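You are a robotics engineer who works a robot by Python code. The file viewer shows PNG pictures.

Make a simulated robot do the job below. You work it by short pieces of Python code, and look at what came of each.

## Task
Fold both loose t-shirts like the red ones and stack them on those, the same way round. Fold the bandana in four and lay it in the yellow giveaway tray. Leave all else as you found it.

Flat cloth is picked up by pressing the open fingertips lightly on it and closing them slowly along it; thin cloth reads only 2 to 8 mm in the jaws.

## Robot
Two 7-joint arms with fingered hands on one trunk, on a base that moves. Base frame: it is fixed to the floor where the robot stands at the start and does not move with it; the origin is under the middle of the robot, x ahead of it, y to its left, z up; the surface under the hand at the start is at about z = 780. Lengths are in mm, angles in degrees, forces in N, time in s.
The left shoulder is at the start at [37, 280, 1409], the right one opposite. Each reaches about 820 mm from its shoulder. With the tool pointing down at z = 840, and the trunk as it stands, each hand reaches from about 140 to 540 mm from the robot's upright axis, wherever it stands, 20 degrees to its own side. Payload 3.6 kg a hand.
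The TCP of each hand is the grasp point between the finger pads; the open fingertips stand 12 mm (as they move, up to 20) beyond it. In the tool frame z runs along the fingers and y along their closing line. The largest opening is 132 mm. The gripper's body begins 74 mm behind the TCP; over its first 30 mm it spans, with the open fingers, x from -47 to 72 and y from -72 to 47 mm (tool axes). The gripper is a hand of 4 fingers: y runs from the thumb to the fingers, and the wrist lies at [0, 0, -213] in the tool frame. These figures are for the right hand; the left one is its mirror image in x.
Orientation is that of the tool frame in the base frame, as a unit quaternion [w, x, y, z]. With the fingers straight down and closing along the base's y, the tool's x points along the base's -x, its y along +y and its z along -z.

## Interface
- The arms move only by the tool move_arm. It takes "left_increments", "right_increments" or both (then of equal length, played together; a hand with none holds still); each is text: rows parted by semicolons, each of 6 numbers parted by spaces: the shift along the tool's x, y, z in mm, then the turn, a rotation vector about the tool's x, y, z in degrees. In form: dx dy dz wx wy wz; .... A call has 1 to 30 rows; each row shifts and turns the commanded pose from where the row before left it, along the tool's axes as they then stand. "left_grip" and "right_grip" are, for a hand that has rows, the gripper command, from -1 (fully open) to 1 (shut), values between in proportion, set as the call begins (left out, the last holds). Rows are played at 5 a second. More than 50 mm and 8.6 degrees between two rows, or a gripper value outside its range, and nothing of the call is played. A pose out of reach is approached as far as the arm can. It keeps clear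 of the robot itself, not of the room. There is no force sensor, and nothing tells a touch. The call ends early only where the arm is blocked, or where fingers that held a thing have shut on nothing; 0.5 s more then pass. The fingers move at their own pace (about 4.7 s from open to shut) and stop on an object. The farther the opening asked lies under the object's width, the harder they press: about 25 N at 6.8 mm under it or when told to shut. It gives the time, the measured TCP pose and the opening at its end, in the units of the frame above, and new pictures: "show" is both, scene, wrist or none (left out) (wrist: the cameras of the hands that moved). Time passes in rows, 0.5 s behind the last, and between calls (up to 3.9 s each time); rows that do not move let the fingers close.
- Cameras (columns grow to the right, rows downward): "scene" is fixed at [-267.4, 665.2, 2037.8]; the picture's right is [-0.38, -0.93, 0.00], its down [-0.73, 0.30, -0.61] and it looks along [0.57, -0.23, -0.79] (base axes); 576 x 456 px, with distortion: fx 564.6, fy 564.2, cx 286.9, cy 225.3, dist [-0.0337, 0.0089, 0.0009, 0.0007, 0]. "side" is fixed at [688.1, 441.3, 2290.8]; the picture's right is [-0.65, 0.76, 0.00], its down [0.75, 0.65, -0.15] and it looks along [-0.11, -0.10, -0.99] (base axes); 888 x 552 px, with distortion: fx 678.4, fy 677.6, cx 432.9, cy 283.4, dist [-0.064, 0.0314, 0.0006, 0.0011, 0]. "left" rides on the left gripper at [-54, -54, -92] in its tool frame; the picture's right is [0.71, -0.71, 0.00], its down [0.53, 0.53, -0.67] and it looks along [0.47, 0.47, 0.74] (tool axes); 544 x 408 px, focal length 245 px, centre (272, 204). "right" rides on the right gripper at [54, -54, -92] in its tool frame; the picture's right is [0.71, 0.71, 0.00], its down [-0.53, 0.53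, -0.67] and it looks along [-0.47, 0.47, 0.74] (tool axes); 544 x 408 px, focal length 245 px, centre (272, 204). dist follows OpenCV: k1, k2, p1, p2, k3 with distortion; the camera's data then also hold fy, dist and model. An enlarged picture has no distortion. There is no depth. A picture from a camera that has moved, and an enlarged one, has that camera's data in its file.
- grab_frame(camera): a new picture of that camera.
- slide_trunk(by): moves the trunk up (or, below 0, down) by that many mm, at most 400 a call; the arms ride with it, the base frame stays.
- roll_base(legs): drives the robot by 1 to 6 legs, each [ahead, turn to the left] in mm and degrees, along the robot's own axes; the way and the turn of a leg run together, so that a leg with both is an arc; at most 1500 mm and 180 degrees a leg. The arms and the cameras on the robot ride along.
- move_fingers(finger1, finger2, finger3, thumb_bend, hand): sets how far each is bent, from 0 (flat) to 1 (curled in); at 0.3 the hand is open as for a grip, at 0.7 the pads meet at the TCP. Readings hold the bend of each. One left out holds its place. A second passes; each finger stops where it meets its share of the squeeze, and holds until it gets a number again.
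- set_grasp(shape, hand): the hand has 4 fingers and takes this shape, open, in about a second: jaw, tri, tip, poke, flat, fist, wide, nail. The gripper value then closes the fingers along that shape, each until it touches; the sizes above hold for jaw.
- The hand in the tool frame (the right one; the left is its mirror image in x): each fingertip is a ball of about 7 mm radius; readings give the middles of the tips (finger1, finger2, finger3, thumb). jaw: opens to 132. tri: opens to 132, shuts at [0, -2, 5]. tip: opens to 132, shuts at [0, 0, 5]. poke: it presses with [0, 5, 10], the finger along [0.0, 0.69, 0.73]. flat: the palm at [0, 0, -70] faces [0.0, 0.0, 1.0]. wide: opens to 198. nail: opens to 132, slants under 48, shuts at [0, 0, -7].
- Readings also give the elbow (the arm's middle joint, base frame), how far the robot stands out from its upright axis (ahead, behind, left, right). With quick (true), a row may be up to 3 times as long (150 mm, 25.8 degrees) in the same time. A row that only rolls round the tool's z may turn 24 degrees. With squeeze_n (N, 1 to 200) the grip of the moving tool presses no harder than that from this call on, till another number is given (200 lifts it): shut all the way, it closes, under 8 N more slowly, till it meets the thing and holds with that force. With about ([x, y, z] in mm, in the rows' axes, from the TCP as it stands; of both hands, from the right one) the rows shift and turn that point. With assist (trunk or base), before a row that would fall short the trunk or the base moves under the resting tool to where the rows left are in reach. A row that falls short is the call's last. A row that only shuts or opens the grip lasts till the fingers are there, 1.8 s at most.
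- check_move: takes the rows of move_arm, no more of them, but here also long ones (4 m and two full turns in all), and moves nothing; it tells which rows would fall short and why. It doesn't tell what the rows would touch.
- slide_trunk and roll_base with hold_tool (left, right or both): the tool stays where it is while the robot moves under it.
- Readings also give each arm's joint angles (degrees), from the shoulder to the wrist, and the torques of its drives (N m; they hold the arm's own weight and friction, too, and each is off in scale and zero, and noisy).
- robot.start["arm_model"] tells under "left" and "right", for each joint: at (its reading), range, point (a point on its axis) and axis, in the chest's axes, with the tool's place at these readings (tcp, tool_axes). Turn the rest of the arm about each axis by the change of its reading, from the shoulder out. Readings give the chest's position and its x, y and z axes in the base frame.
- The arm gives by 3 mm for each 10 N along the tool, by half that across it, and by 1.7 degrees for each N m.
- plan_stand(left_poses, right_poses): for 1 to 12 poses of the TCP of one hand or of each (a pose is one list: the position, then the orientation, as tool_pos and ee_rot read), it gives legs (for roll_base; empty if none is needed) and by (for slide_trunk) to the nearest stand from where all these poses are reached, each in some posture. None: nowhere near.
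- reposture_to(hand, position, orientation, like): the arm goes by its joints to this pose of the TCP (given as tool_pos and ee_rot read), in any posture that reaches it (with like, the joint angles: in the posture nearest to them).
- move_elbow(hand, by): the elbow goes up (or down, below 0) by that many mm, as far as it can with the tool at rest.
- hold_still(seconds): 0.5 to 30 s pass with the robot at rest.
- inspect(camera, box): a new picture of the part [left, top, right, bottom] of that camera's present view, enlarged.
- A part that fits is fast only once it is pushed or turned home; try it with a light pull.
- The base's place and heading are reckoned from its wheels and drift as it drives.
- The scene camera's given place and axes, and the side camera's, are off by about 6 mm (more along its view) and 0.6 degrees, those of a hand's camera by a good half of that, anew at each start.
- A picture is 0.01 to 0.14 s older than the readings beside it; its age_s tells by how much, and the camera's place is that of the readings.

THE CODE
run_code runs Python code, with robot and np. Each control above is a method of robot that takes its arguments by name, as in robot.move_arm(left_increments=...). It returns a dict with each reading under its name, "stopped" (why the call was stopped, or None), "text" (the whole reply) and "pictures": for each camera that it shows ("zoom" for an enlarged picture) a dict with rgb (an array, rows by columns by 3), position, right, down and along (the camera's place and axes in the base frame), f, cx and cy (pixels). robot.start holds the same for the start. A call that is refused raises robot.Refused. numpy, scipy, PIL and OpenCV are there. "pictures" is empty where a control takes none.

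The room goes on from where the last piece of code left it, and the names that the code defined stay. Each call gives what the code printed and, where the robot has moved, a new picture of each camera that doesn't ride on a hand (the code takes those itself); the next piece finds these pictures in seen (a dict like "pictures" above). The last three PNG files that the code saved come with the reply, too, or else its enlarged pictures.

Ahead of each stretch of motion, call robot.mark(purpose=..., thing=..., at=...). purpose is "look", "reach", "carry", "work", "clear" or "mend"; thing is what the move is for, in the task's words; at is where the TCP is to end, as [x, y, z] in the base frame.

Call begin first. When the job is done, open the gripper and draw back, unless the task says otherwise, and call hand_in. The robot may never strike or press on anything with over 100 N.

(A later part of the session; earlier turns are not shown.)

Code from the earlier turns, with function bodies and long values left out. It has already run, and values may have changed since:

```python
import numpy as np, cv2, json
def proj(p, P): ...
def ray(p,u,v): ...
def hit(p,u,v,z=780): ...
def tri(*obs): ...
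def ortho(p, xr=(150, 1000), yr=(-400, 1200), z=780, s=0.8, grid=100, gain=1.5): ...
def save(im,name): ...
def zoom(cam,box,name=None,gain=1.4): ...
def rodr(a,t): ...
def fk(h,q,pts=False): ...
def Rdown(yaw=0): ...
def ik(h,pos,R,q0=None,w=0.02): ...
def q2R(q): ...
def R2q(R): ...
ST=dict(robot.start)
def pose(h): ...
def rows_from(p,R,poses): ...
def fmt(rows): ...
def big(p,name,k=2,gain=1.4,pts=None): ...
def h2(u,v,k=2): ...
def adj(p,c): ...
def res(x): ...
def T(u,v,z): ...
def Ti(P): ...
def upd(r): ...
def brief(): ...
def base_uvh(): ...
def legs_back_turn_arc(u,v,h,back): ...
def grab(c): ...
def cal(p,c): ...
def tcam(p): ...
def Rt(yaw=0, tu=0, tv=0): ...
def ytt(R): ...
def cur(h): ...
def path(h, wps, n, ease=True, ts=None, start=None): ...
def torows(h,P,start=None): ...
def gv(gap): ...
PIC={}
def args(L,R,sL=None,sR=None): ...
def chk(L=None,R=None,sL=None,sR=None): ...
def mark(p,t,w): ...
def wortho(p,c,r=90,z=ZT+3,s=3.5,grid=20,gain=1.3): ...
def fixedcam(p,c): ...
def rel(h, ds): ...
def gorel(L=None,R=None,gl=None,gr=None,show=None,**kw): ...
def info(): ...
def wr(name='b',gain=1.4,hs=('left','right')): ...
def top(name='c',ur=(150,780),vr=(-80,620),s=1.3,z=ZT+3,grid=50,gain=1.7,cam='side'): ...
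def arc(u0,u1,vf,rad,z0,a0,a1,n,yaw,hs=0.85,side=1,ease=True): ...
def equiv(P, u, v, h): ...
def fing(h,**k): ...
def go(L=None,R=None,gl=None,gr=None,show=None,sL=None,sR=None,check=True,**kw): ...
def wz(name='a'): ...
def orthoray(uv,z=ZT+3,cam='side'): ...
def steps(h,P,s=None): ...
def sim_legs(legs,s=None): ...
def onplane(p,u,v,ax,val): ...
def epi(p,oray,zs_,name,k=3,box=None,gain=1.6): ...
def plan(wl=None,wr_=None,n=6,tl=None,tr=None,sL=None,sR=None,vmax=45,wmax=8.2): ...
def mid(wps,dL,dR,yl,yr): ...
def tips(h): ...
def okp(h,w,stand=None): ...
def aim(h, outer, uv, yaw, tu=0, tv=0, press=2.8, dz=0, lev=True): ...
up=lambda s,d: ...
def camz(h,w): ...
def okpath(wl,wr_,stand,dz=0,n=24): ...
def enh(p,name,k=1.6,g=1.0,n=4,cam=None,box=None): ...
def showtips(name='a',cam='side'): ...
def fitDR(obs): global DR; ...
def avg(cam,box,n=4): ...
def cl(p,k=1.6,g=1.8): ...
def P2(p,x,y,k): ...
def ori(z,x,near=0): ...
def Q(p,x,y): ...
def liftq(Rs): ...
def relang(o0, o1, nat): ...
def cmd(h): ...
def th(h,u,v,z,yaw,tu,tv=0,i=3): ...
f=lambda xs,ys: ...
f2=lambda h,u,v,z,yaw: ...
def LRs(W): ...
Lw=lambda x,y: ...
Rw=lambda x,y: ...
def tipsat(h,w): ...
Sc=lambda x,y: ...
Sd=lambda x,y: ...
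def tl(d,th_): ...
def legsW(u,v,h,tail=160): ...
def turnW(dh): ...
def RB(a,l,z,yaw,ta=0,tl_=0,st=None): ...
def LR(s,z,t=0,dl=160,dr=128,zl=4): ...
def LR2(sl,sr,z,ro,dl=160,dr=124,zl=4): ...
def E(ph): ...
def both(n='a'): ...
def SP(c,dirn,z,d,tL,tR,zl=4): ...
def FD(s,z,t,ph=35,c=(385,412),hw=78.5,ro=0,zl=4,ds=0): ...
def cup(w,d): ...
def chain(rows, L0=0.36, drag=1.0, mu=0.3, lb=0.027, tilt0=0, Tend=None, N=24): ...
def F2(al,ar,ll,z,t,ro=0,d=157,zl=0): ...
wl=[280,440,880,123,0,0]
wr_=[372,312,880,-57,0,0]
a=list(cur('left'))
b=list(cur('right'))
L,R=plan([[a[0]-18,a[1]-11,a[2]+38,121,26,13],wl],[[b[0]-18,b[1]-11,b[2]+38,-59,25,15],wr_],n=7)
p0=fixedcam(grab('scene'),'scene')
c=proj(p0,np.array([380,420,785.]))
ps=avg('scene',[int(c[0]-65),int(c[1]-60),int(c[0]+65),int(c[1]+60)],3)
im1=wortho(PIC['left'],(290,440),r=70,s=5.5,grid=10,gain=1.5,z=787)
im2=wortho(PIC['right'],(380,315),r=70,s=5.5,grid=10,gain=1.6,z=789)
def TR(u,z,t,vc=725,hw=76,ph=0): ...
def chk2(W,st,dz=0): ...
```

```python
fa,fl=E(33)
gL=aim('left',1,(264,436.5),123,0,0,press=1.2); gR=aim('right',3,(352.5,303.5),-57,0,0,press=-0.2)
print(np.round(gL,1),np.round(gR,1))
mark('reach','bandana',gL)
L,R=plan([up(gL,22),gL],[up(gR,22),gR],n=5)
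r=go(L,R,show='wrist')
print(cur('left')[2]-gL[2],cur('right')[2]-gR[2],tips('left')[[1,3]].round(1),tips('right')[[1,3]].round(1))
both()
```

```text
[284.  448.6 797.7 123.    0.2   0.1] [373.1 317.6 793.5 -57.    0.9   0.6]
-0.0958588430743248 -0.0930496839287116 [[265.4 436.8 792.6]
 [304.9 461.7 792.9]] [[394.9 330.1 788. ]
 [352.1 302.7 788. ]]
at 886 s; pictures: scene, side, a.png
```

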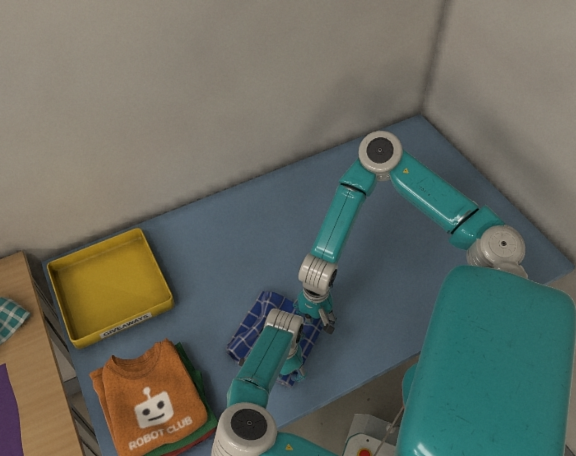

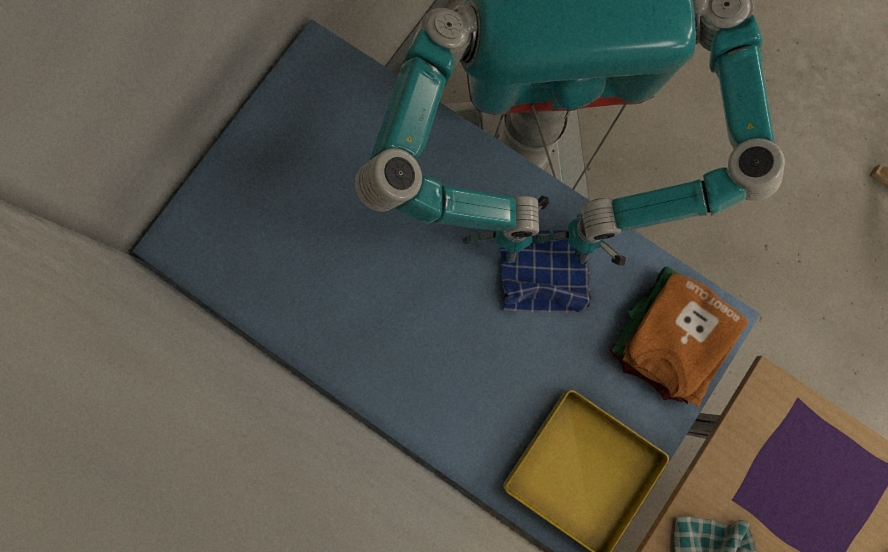

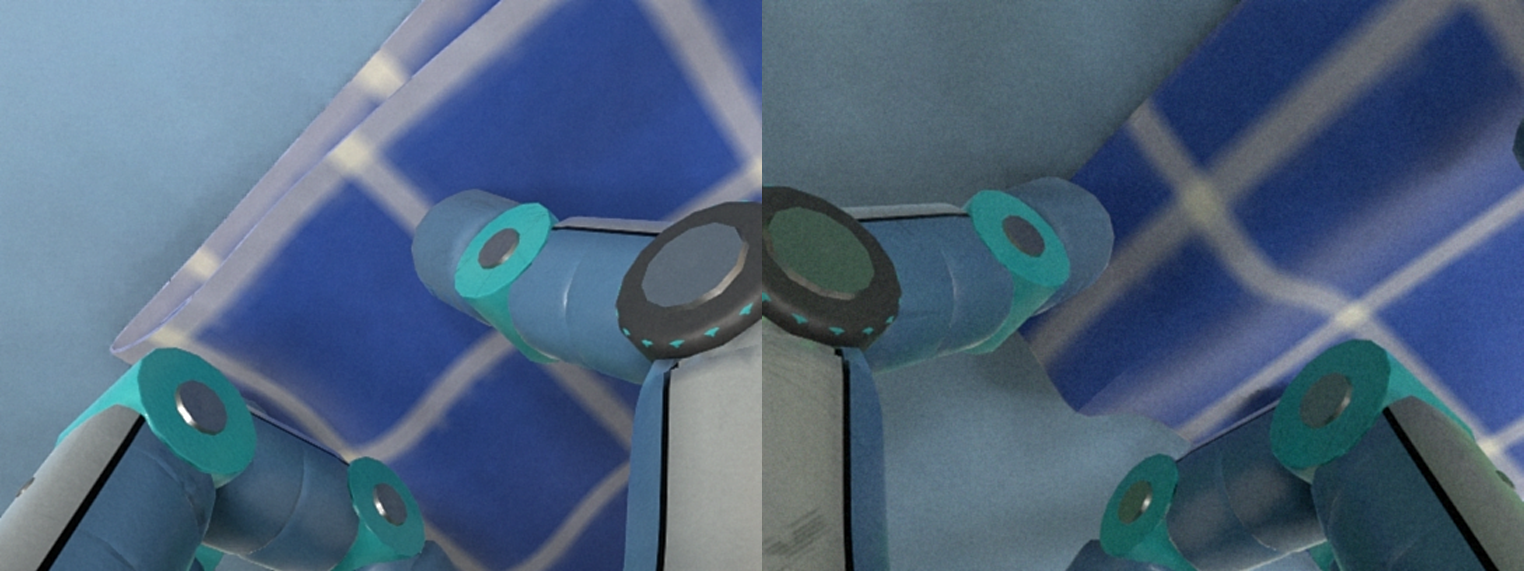

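```python
gL2=up(gL,-2.2); gR2=up(gR,-2.2)
r=go(np.array([gL2]),np.array([gR2]),sL=gL,sR=gR); print(cur('left')[2]-gL2[2],cur('right')[2]-gR2[2],tips('left')[[1,3]].round(1),tips('right')[[1,3]].round(1))
both()
```

```text
1.3041411569256525 1.6069503160713339 [[265.2 436.5 791.7]
 [304.7 461.4 792.2]] [[394.1 330.5 788.4]
 [352.3 302.8 787.5]]
at 887 s; pictures: scene, side, a.png
```

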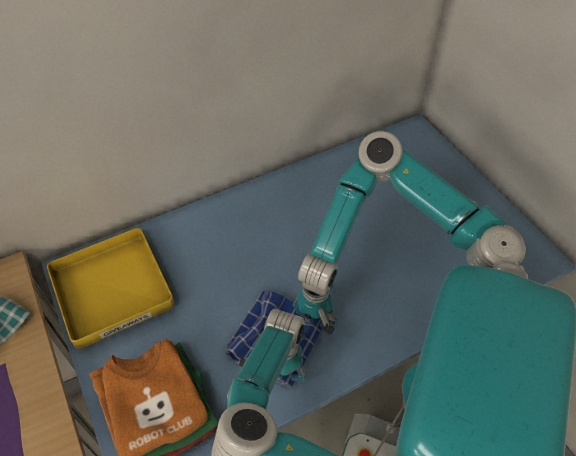

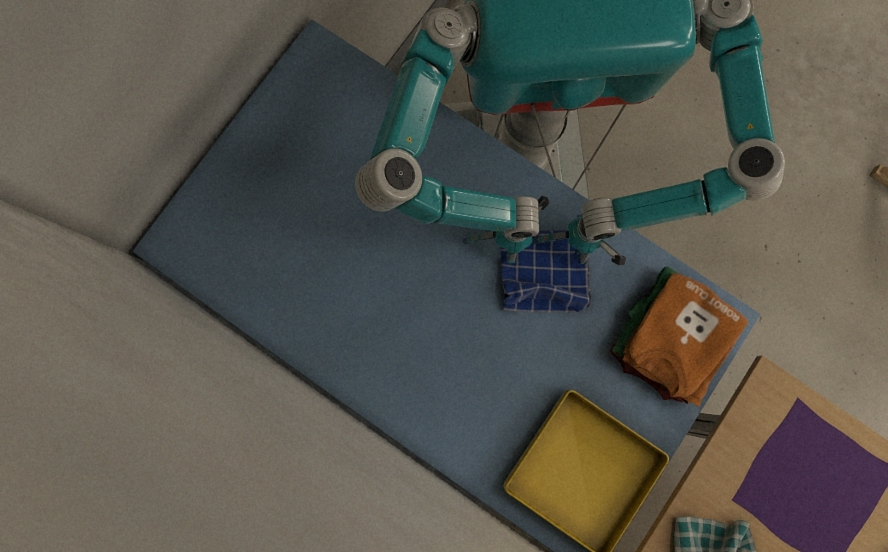

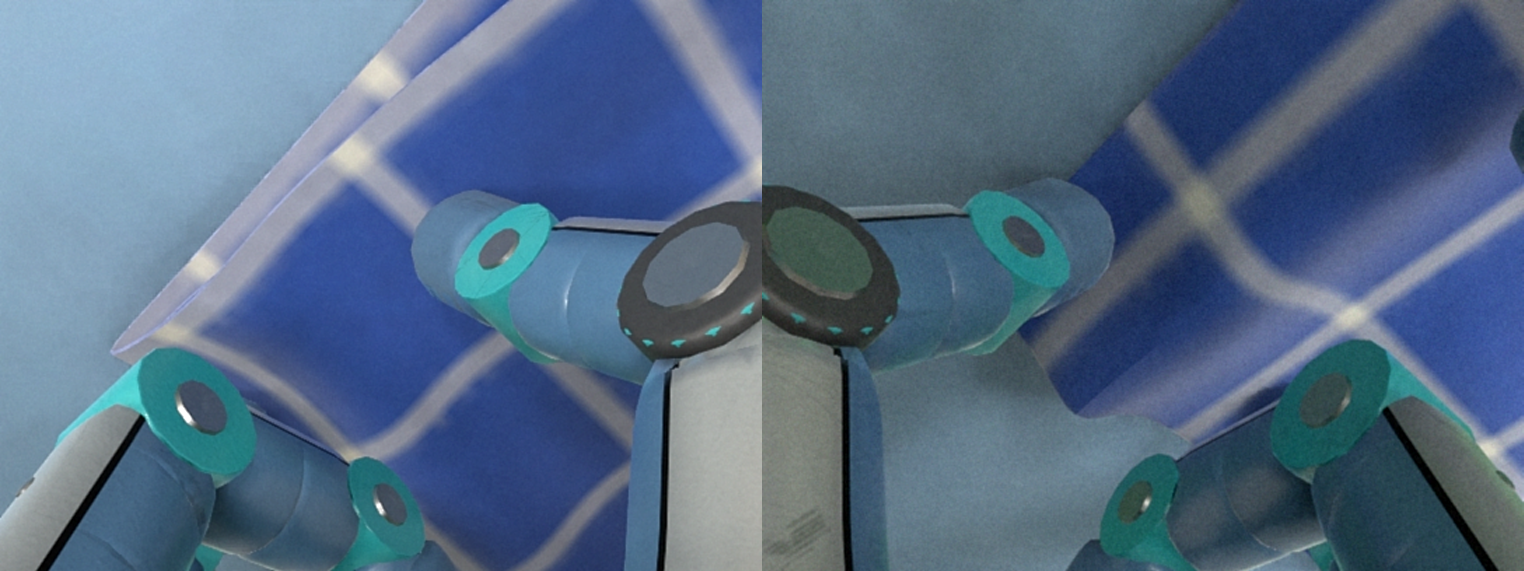

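```python
fing('left',finger2=0.635,thumb_bend=0.635); fing('right',finger2=0.635,thumb_bend=0.635)
print(cur('left')[2]-gL2[2],cur('right')[2]-gR2[2]); both()
```

```text
left [1.0, 0.62, 0.01, 0.62] [[17.6, -0.7, -38.9], [0.0, 20.5, 6.0], [97.5, 0.2, -11.7], [-0.8, -19.3, 4.8]]
right [1.0, 0.62, 0.01, 0.63] [[-17.0, 0.0, -37.5], [0.0, 19.3, 6.4], [-98.3, -0.5, -10.5], [0.4, -18.7, 5.0]]
1.504141156925698 1.7069503160713566
at 889 s; pictures: scene, side, a.png
```

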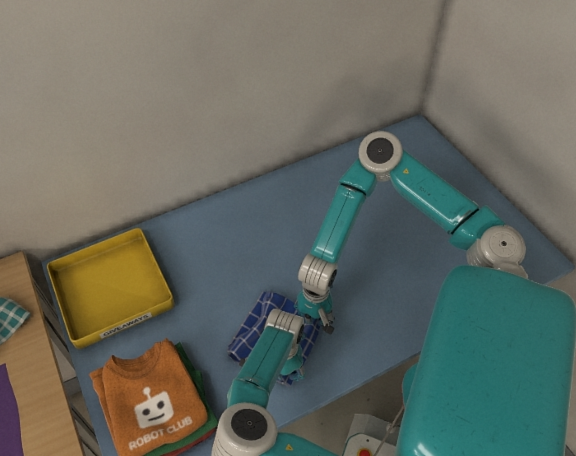

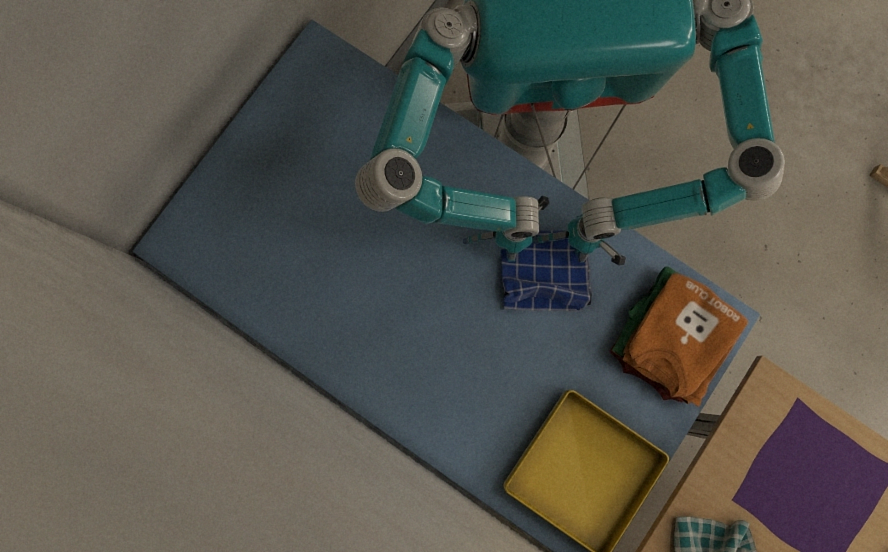

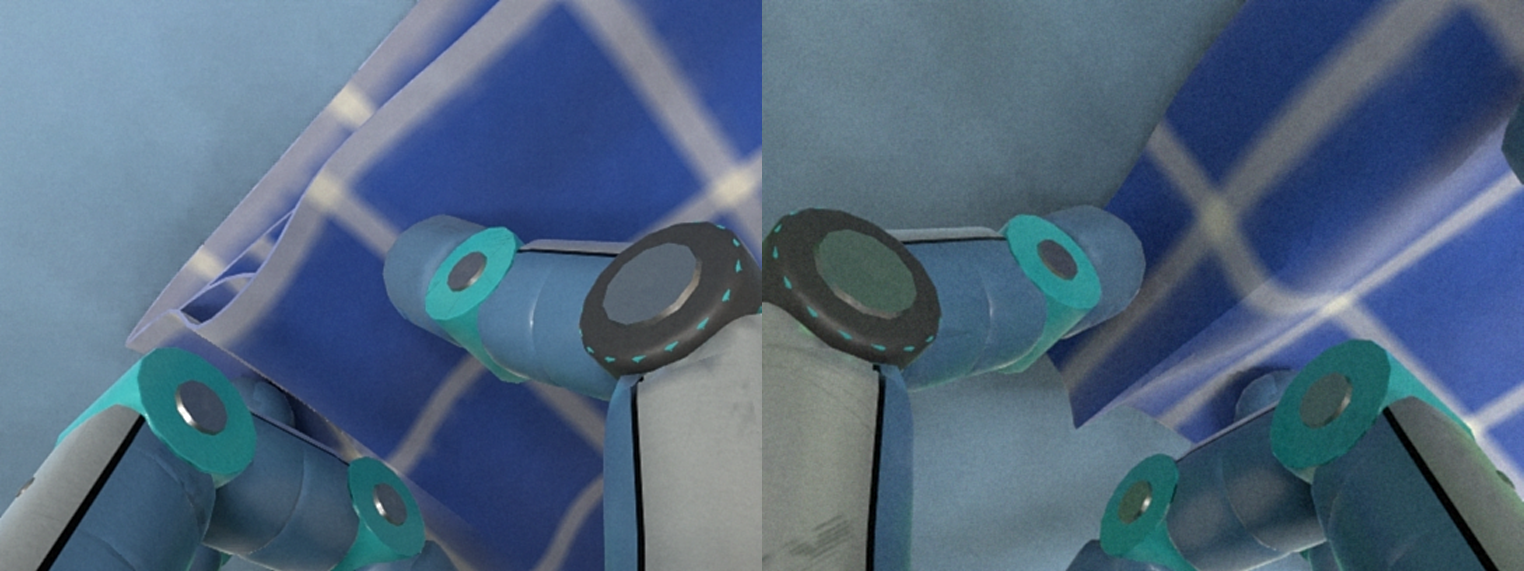

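```python
fing('left',finger2=0.74,thumb_bend=0.735); fing('right',finger2=0.74,thumb_bend=0.735)
print(cur('left')[2]-gL2[2],cur('right')[2]-gR2[2]); both()
```

```text
left [1.0, 0.67, 0.01, 0.71] [[17.6, -0.7, -38.9], [-0.1, 10.3, 5.5], [97.5, 0.2, -11.7], [-0.1, -5.8, 4.2]]
right [1.0, 0.68, 0.01, 0.7] [[-17.0, 0.0, -37.5], [0.1, 10.2, 5.4], [-98.3, -0.5, -10.5], [-0.1, -7.6, 4.2]]
1.504141156925698 2.006950316071311
at 891 s; pictures: scene, side, a.png
```

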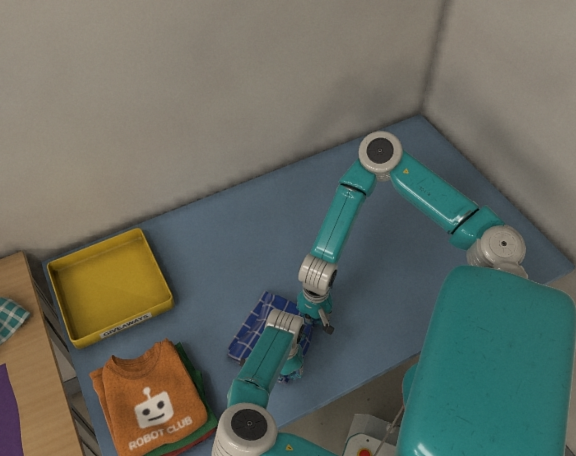

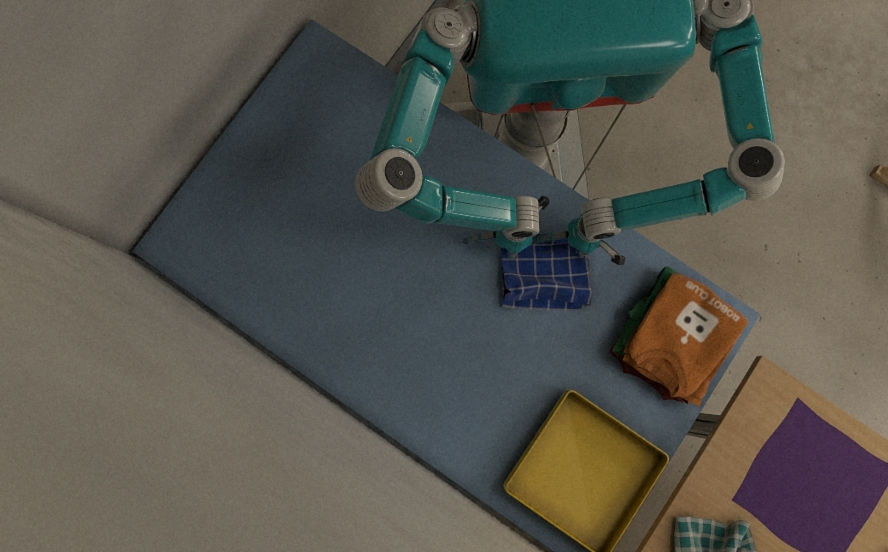

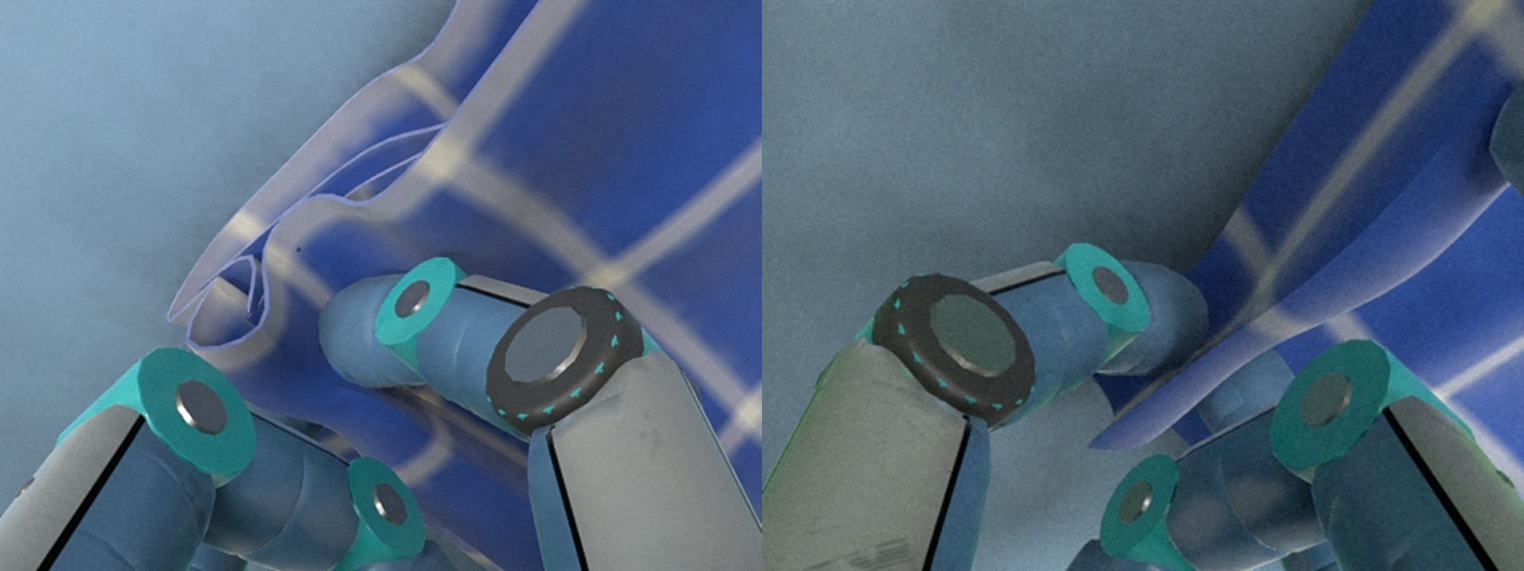

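```python
mark('carry','bandana',up(gL,60))
def sh(w,da,dz): return [w[0]+da*fa[0],w[1]+da*fa[1],w[2]+dz]+list(w[3:])
L,R=plan([sh(gL2,0,12),sh(gL2,12,60)],[sh(gR2,0,12),sh(gR2,12,60)],n=4,sL=gL2,sR=gR2)
r=go(L,R,sL=gL2,sR=gR2,show='wrist'); print(ST['left_fingertips'],ST['right_fingertips']); both(); wr('b')
```

```text
[[17.6, -0.7, -38.9], [-0.1, 9.1, 5.3], [97.5, 0.2, -11.7], [0.0, -5.4, 3.2]] [[-17.0, 0.0, -37.5], [0.1, 10.2, 5.4], [-98.3, -0.5, -10.5], [-0.2, -5.2, 3.8]]
at 893 s; pictures: scene, side, a.png, b.png
```

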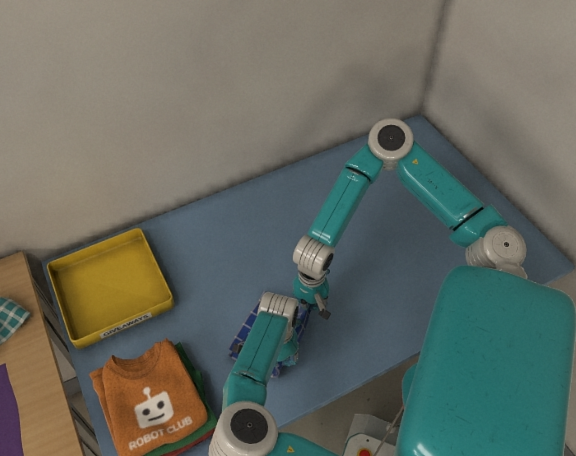

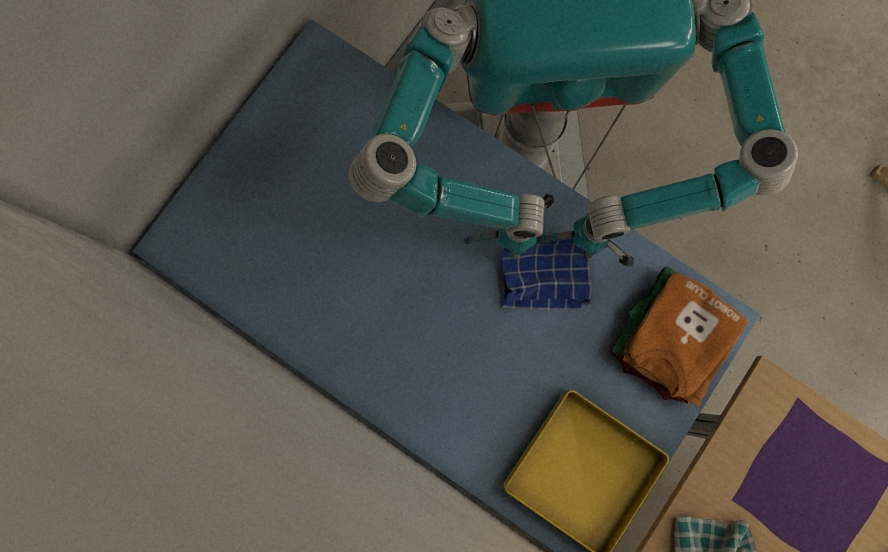

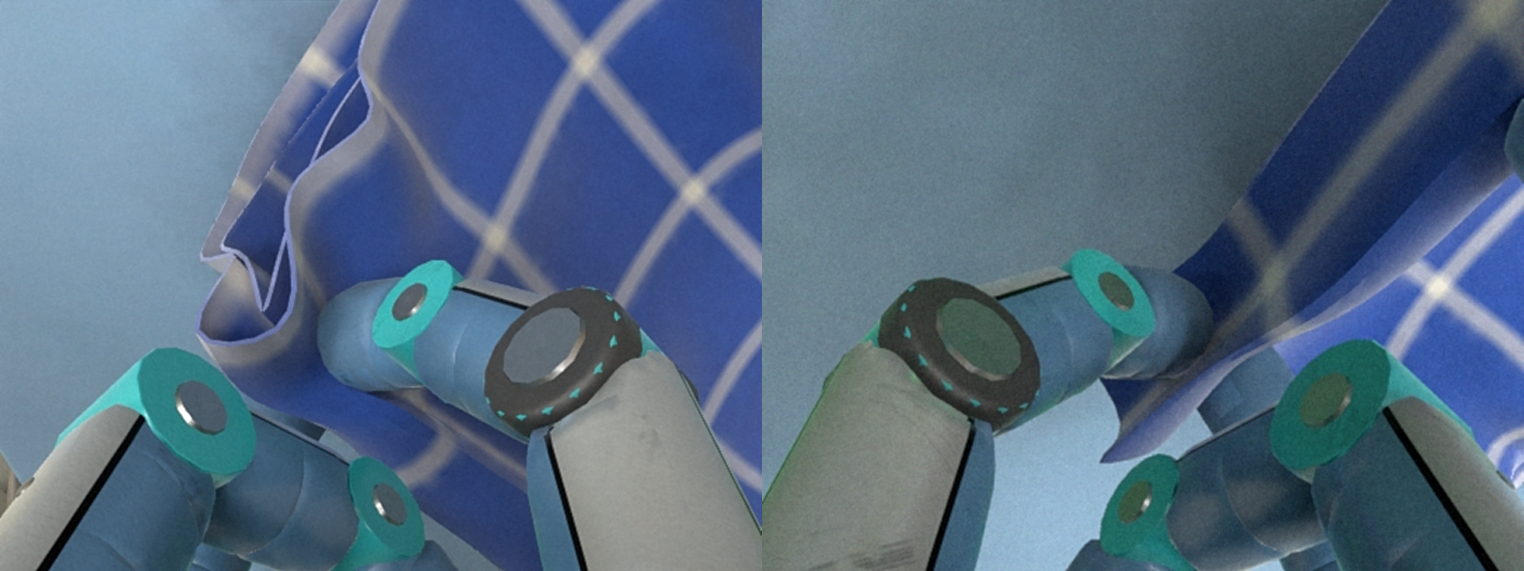

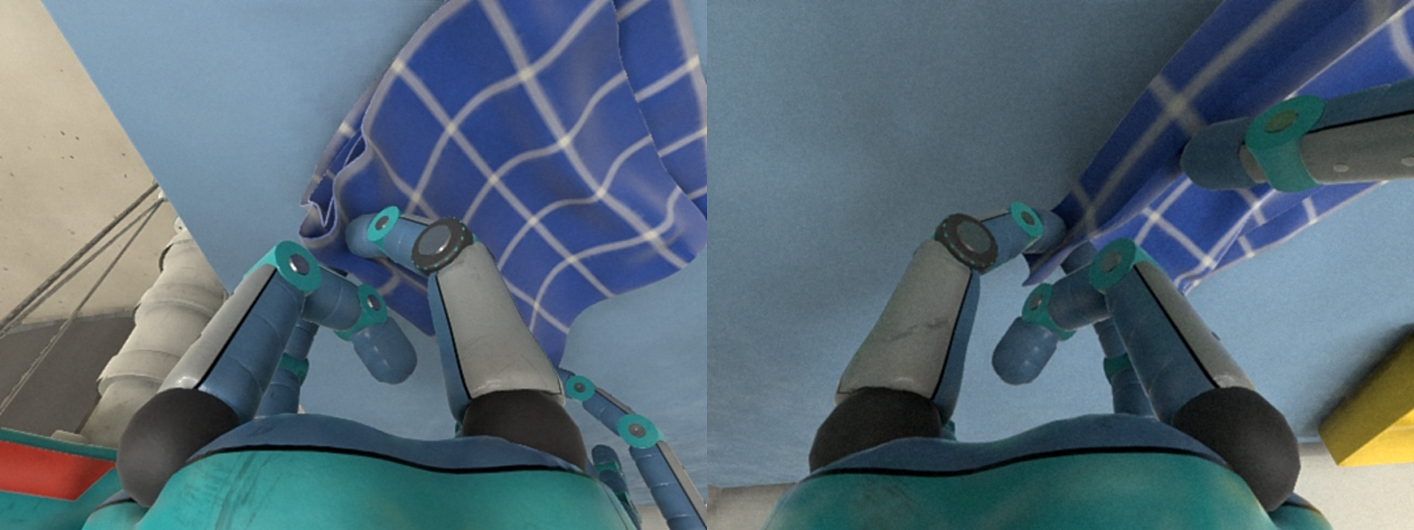

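```python
mark('mend','bandana',gL)
gL3=list(gL2); gL3[2]+=0.6; gL3[4]-=2.0*fa[0]; gL3[5]-=2.0*fa[1]
print(tipsat('left',gL3)[[1,3]].round(1))
gR3=up(gR2,4)
L,R=plan([sh(gL3,0,14),gL3],[sh(gR3,0,12),gR3],n=4)
r=go(L,R); print(cur('left')[2]-gL3[2])
fing('left',finger2=0.585,thumb_bend=0.585); print(cur('left')[2]-gL3[2],tips('left')[[1,3]].round(1))
both(); im=top('b',ur=(200,560),vr=(240,600),s=2.3,grid=50)
```

```text
[[276.2 443.6 791.1]
 [288.5 451.4 792.7]]
1.1041411569257207
left [1.0, 0.59, 0.0, 0.58] [[17.6, -0.7, -38.9], [0.3, 24.8, 5.0], [97.5, 0.2, -11.7], [-0.7, -22.4, 2.6]]
0.20414115692562973 [[263.5 434.5 792.1]
 [302.6 461.1 793. ]]
at 896 s; pictures: scene, side, a.png, b.png
```

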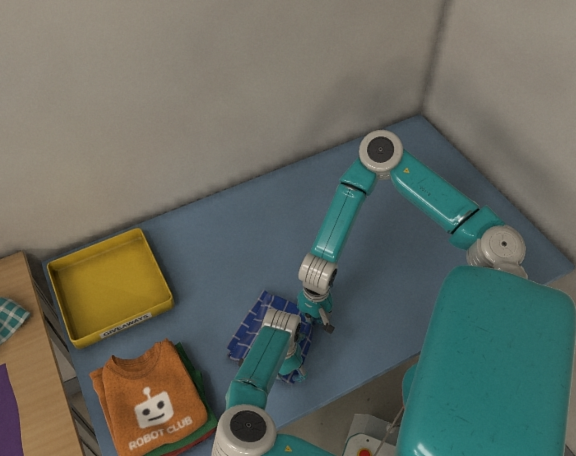

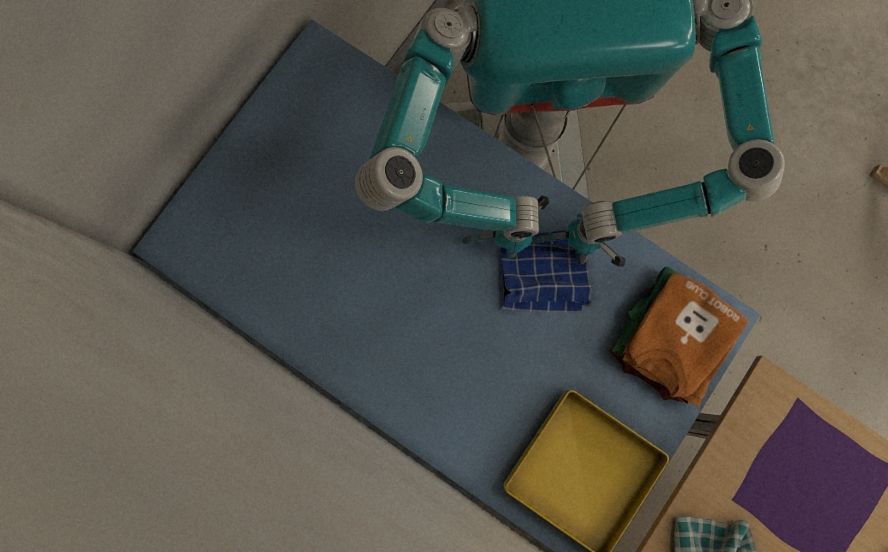

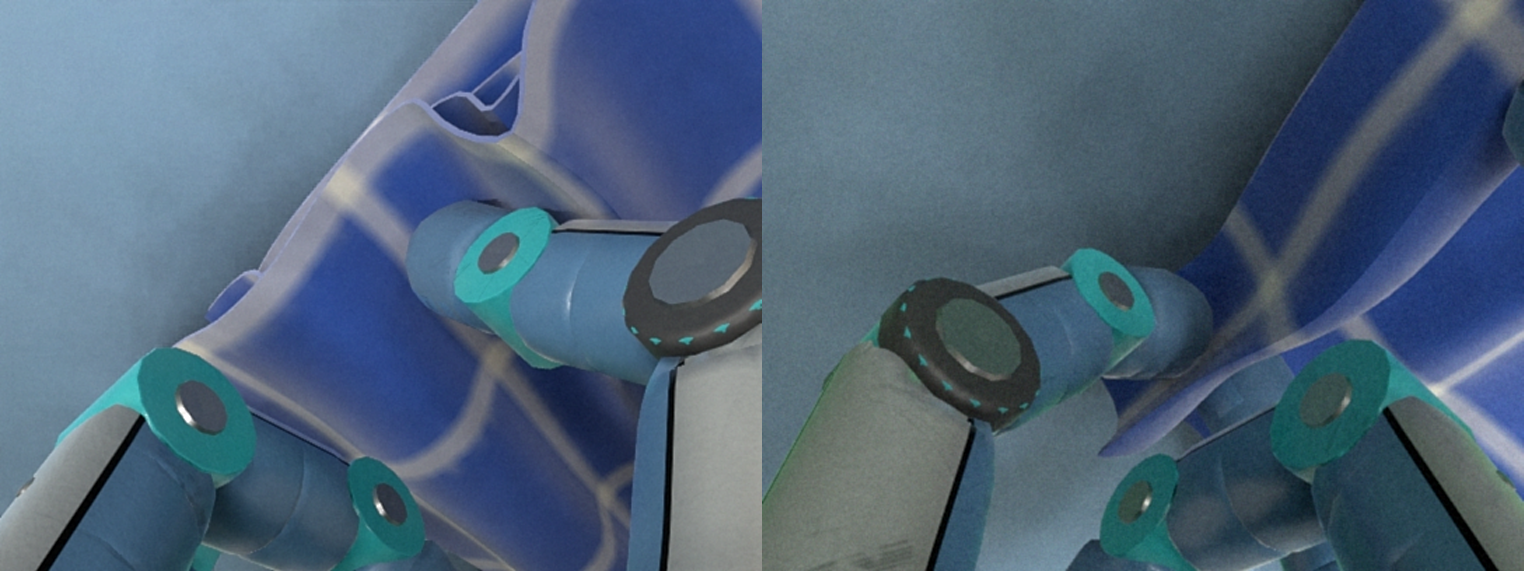

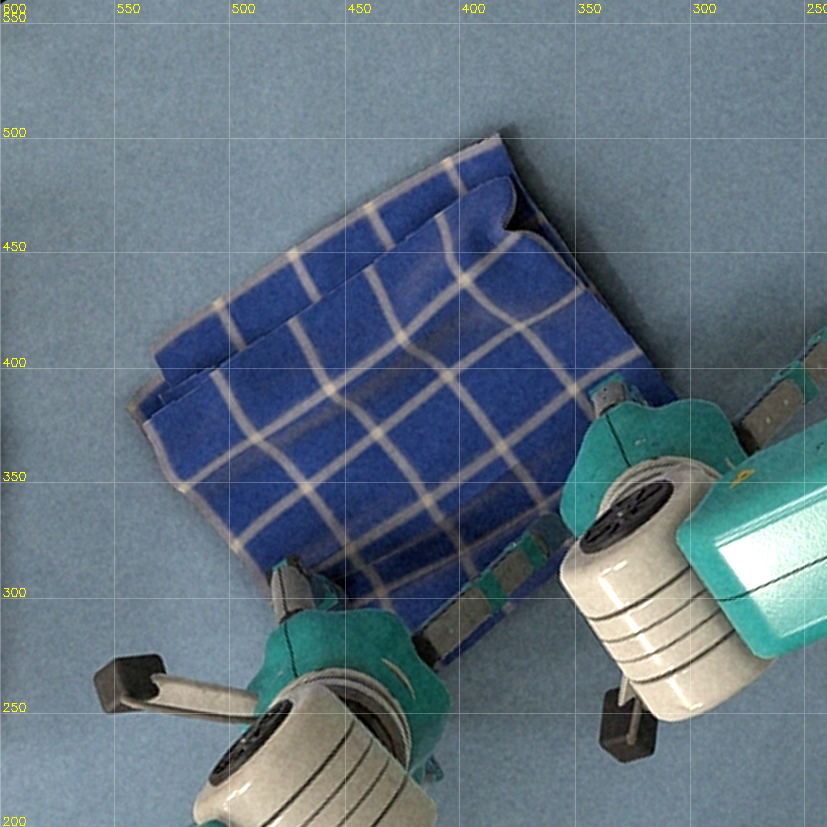

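```python
p0=fixedcam(grab('scene'),'scene'); c=proj(p0,np.array([300,400,785.]))
ps=avg('scene',[int(c[0]-45),int(c[1]-45),int(c[0]+45),int(c[1]+35)],5); big(ps,'a',1.6,1.9,pts=tips('left')[[1,3]])
pl=avg('left',[190,70,350,220],4); big(pl,'b',1.9,1.9)
pr=avg('right',[300,0,544,240],3); big(pr,'c',1.7,2.0)
```

```text
at 896 s; pictures: a.png, b.png, c.png
```

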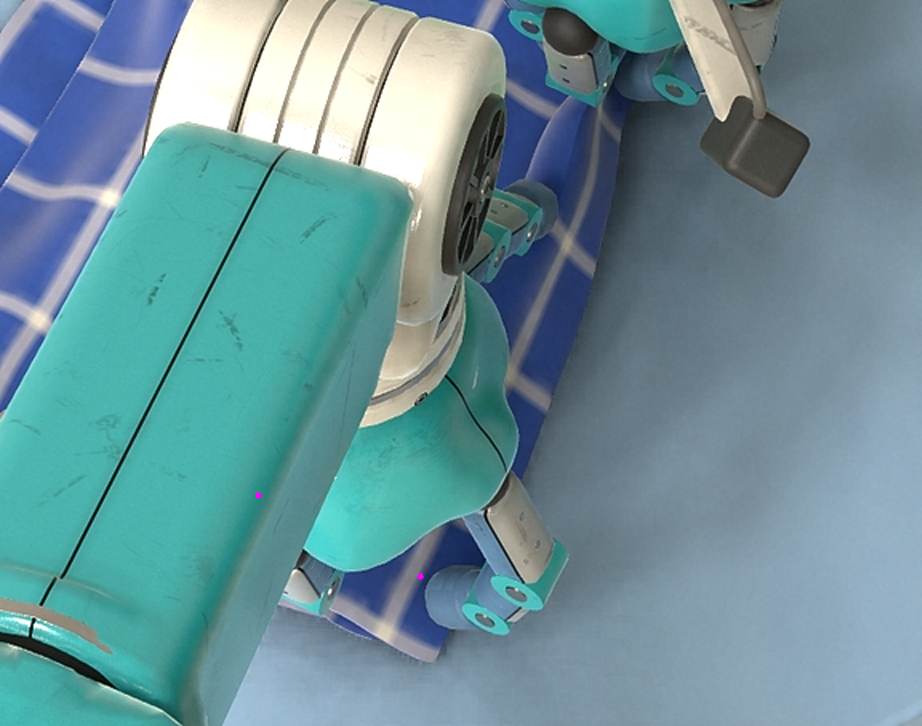

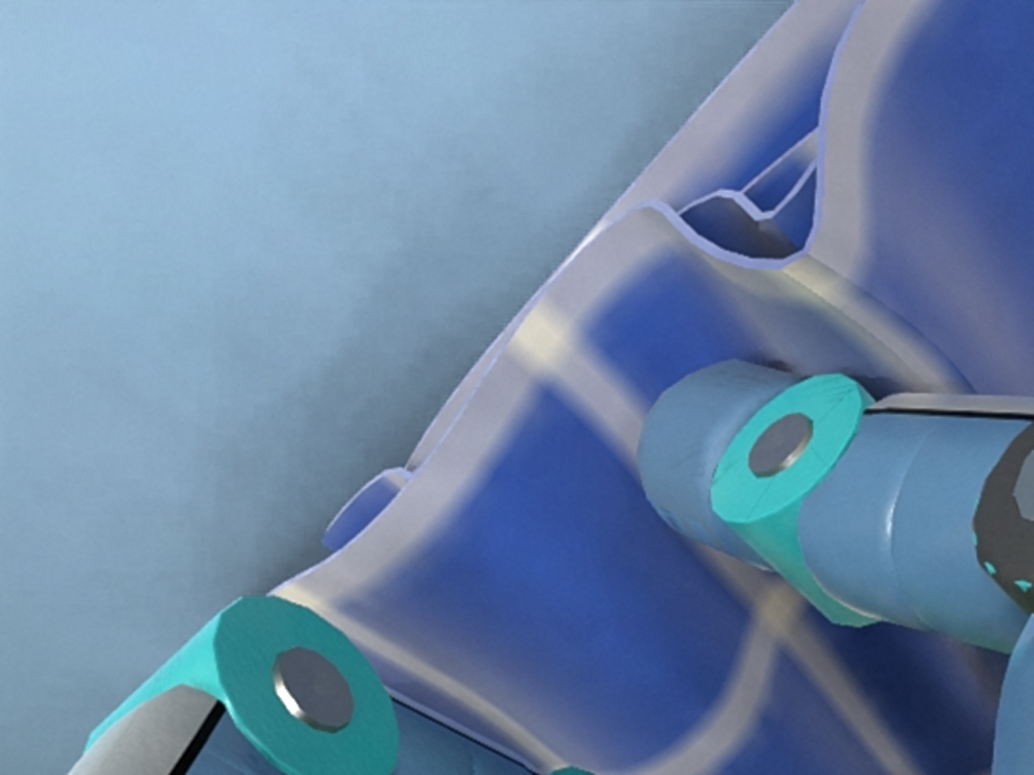

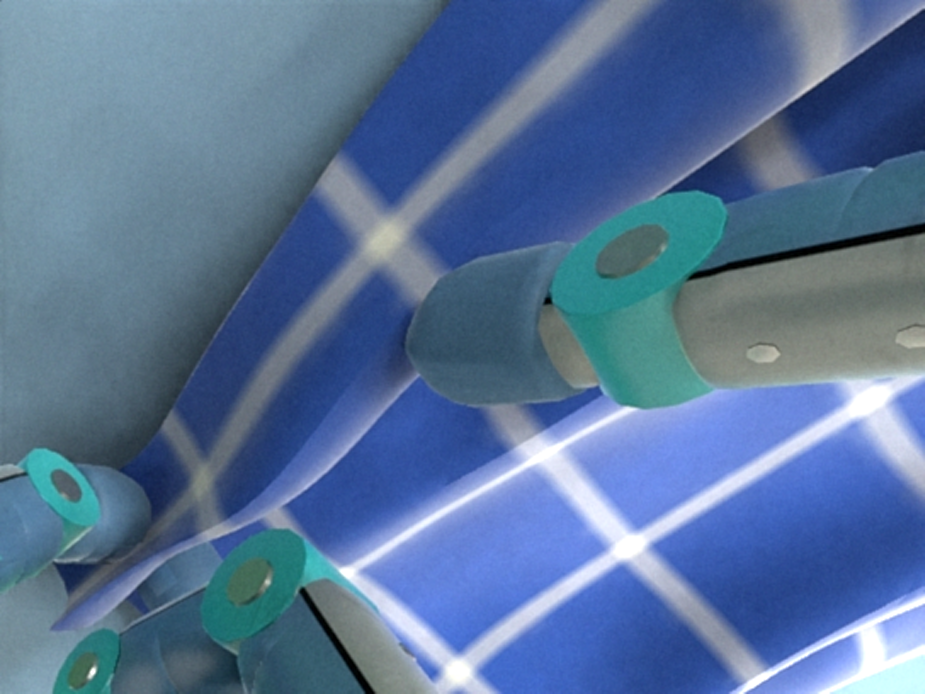

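```python
mark('reach','bandana',gL)
r=go(np.array([sh(gL3,2,5)]),None,sL=gL3)
fing('left',finger2=0.59,thumb_bend=0.59)
gL4=[gL[0]+5*fa[0],gL[1]+5*fa[1],gL2[2]-0.3,123,-2.6*fa[0],-2.6*fa[1]]
r=go(np.array([up(gL4,3),gL4]),None); print(cur('left')[2]-gL4[2],tips('left')[[1,3]].round(1))
both()
```

```text
left [1.0, 0.59, 0.0, 0.59] [[17.6, -0.7, -38.9], [0.9, 25.4, 4.2], [97.5, 0.2, -11.7], [-0.1, -25.4, 4.8]]
2.904141156925675 [[268.  436.8 795.1]
 [308.8 464.3 791.9]]
at 898 s; pictures: scene, side, a.png
```

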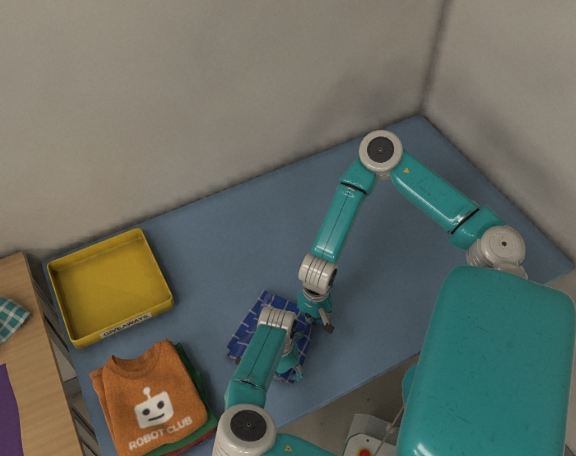

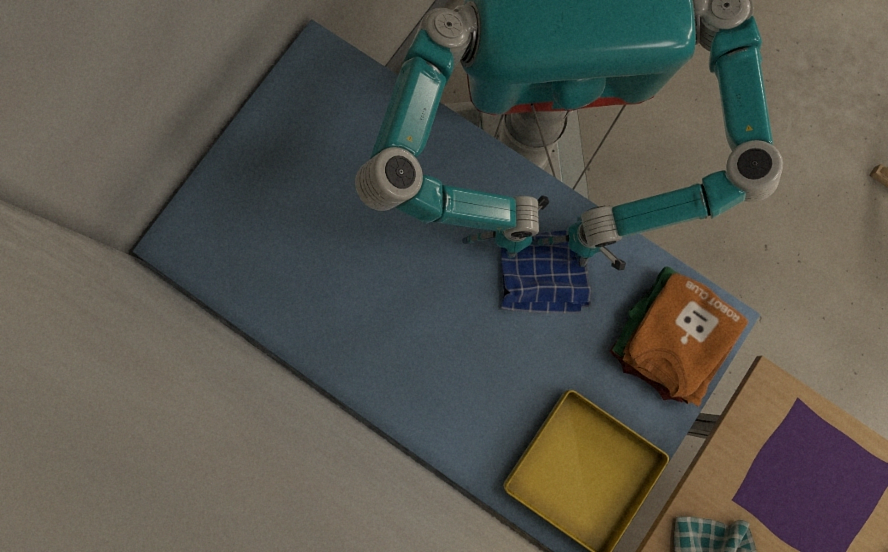

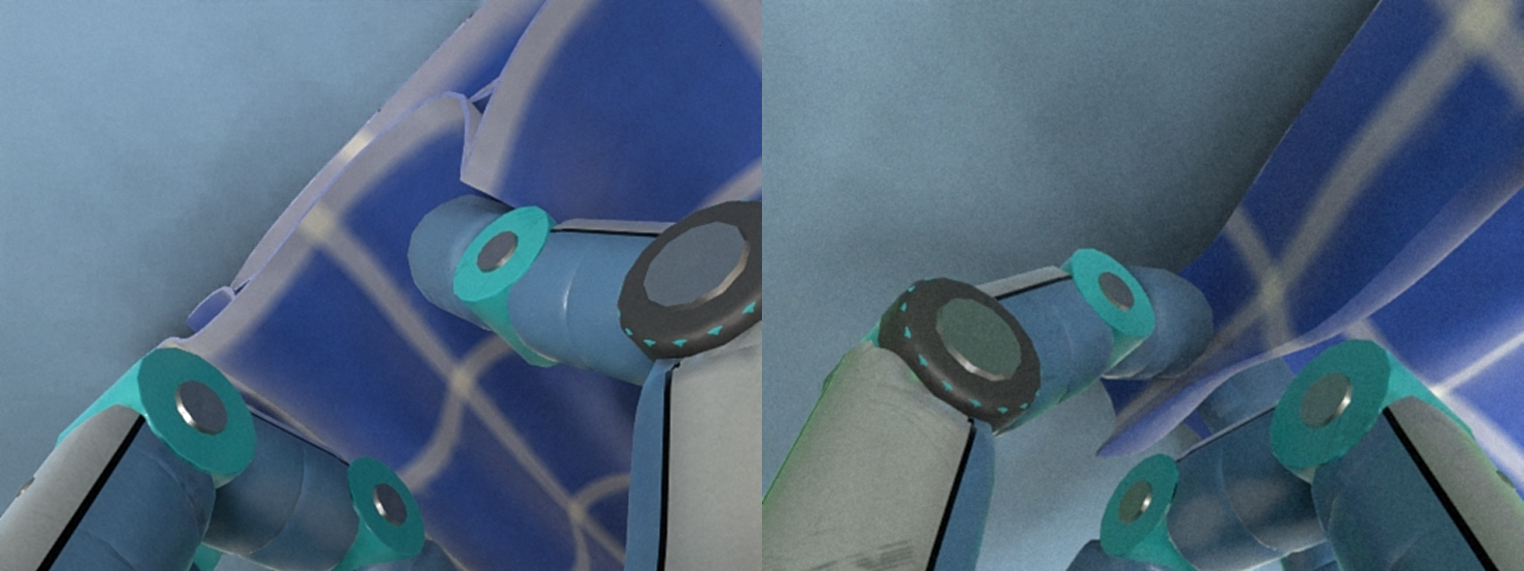

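```python
gL5=[gL4[0],gL4[1],795.1,123,-1.2*fa[0],-1.2*fa[1]]
r=go(np.array([gL5]),None,sL=gL4); print(cur('left')[2]-gL5[2],tips('left')[[1,3]].round(1))
fing('left',finger2=0.635,thumb_bend=0.64); print(cur('left')[2]-gL5[2],tips('left')[[1,3]].round(1))
pl=avg('left',[190,70,350,220],2); big(pl,'a',1.9,1.9)
```

```text
2.3999999999999773 [[267.8 436.1 793.9]
 [308.6 463.8 791.8]]
left [1.0, 0.63, 0.0, 0.65] [[17.6, -0.7, -38.9], [0.3, 18.1, 5.3], [97.5, 0.2, -11.7], [1.0, -14.2, 3.9]]
1.8999999999999773 [[273.6 440.5 792.1]
 [301.1 457.6 792.8]]
at 900 s; pictures: scene, side, a.png
```

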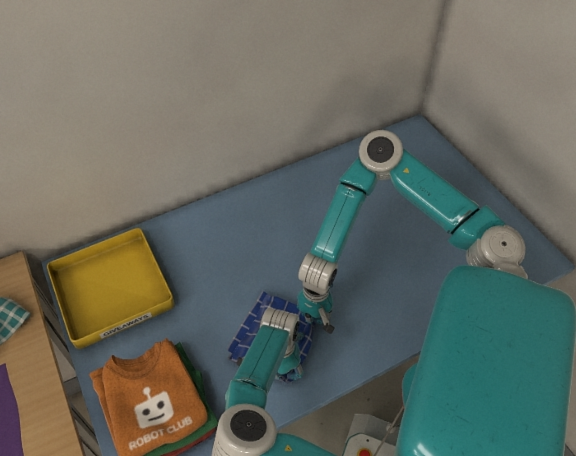

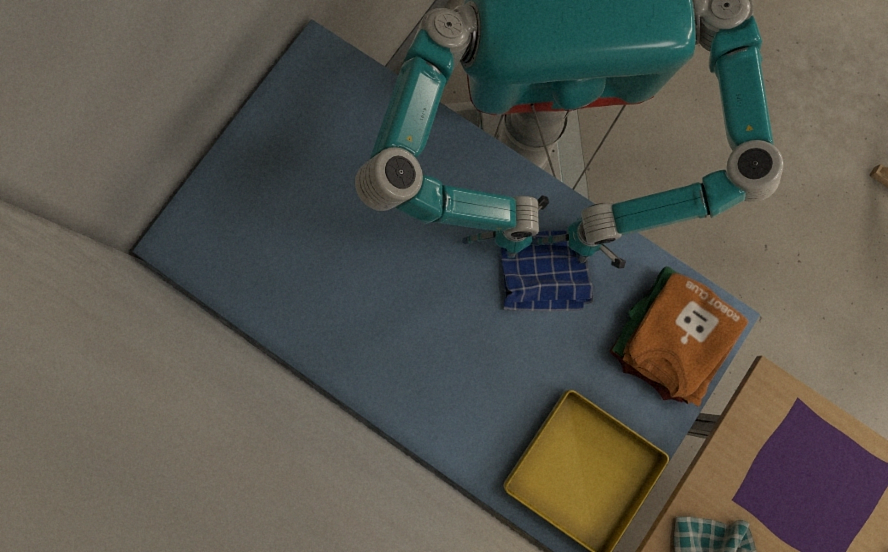

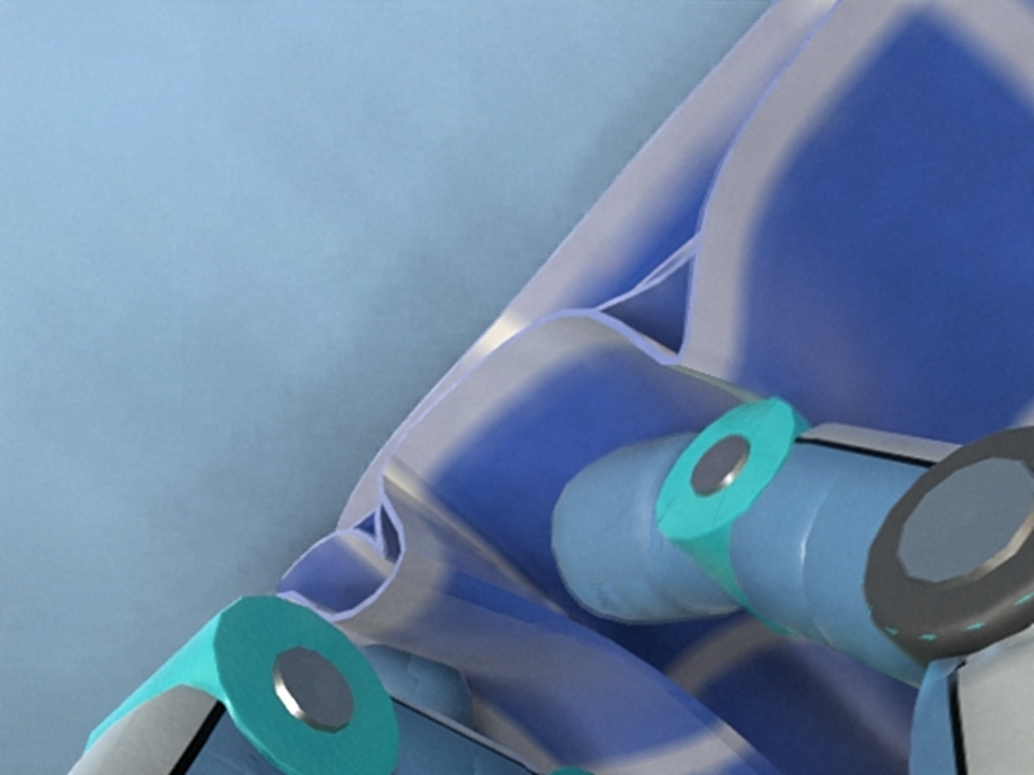

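```python
gL6=[gL5[0],gL5[1],795.1,123,-3*fa[0],-3*fa[1]]
r=go(np.array([gL6]),None,sL=gL5)
fing('left',finger2=0.74,thumb_bend=0.735); print(cur('left')[2]-gL6[2])
pl=avg('left',[190,70,350,220],2); big(pl,'b',1.9,1.9)
mark('carry','bandana',up(gL,60))
wl=sh(gL6,10,65); wl[4]=wl[5]=0
L,R=plan([sh(gL6,0,12),wl],[sh(gR3,2,8),sh(gR2,15,65)],n=4,sL=gL6,sR=gR3)
r=go(L,R,sL=gL6,sR=gR3,show='wrist'); print(ST['left_fingertips'],ST['right_fingertips']); both()
```

```text
left [1.0, 0.67, 0.0, 0.73] [[17.6, -0.7, -38.9], [-0.2, 12.2, 4.9], [97.5, 0.2, -11.7], [-1.1, -2.8, 2.1]]
2.7999999999999545
[[17.6, -0.7, -38.9], [0.4, 10.4, 6.0], [97.5, 0.2, -11.7], [-1.1, -2.8, 2.1]] [[-17.0, 0.0, -37.5], [0.1, 10.2, 5.4], [-98.3, -0.5, -10.5], [-0.2, -5.2, 3.8]]
at 903 s; pictures: scene, side, b.png, a.png
```

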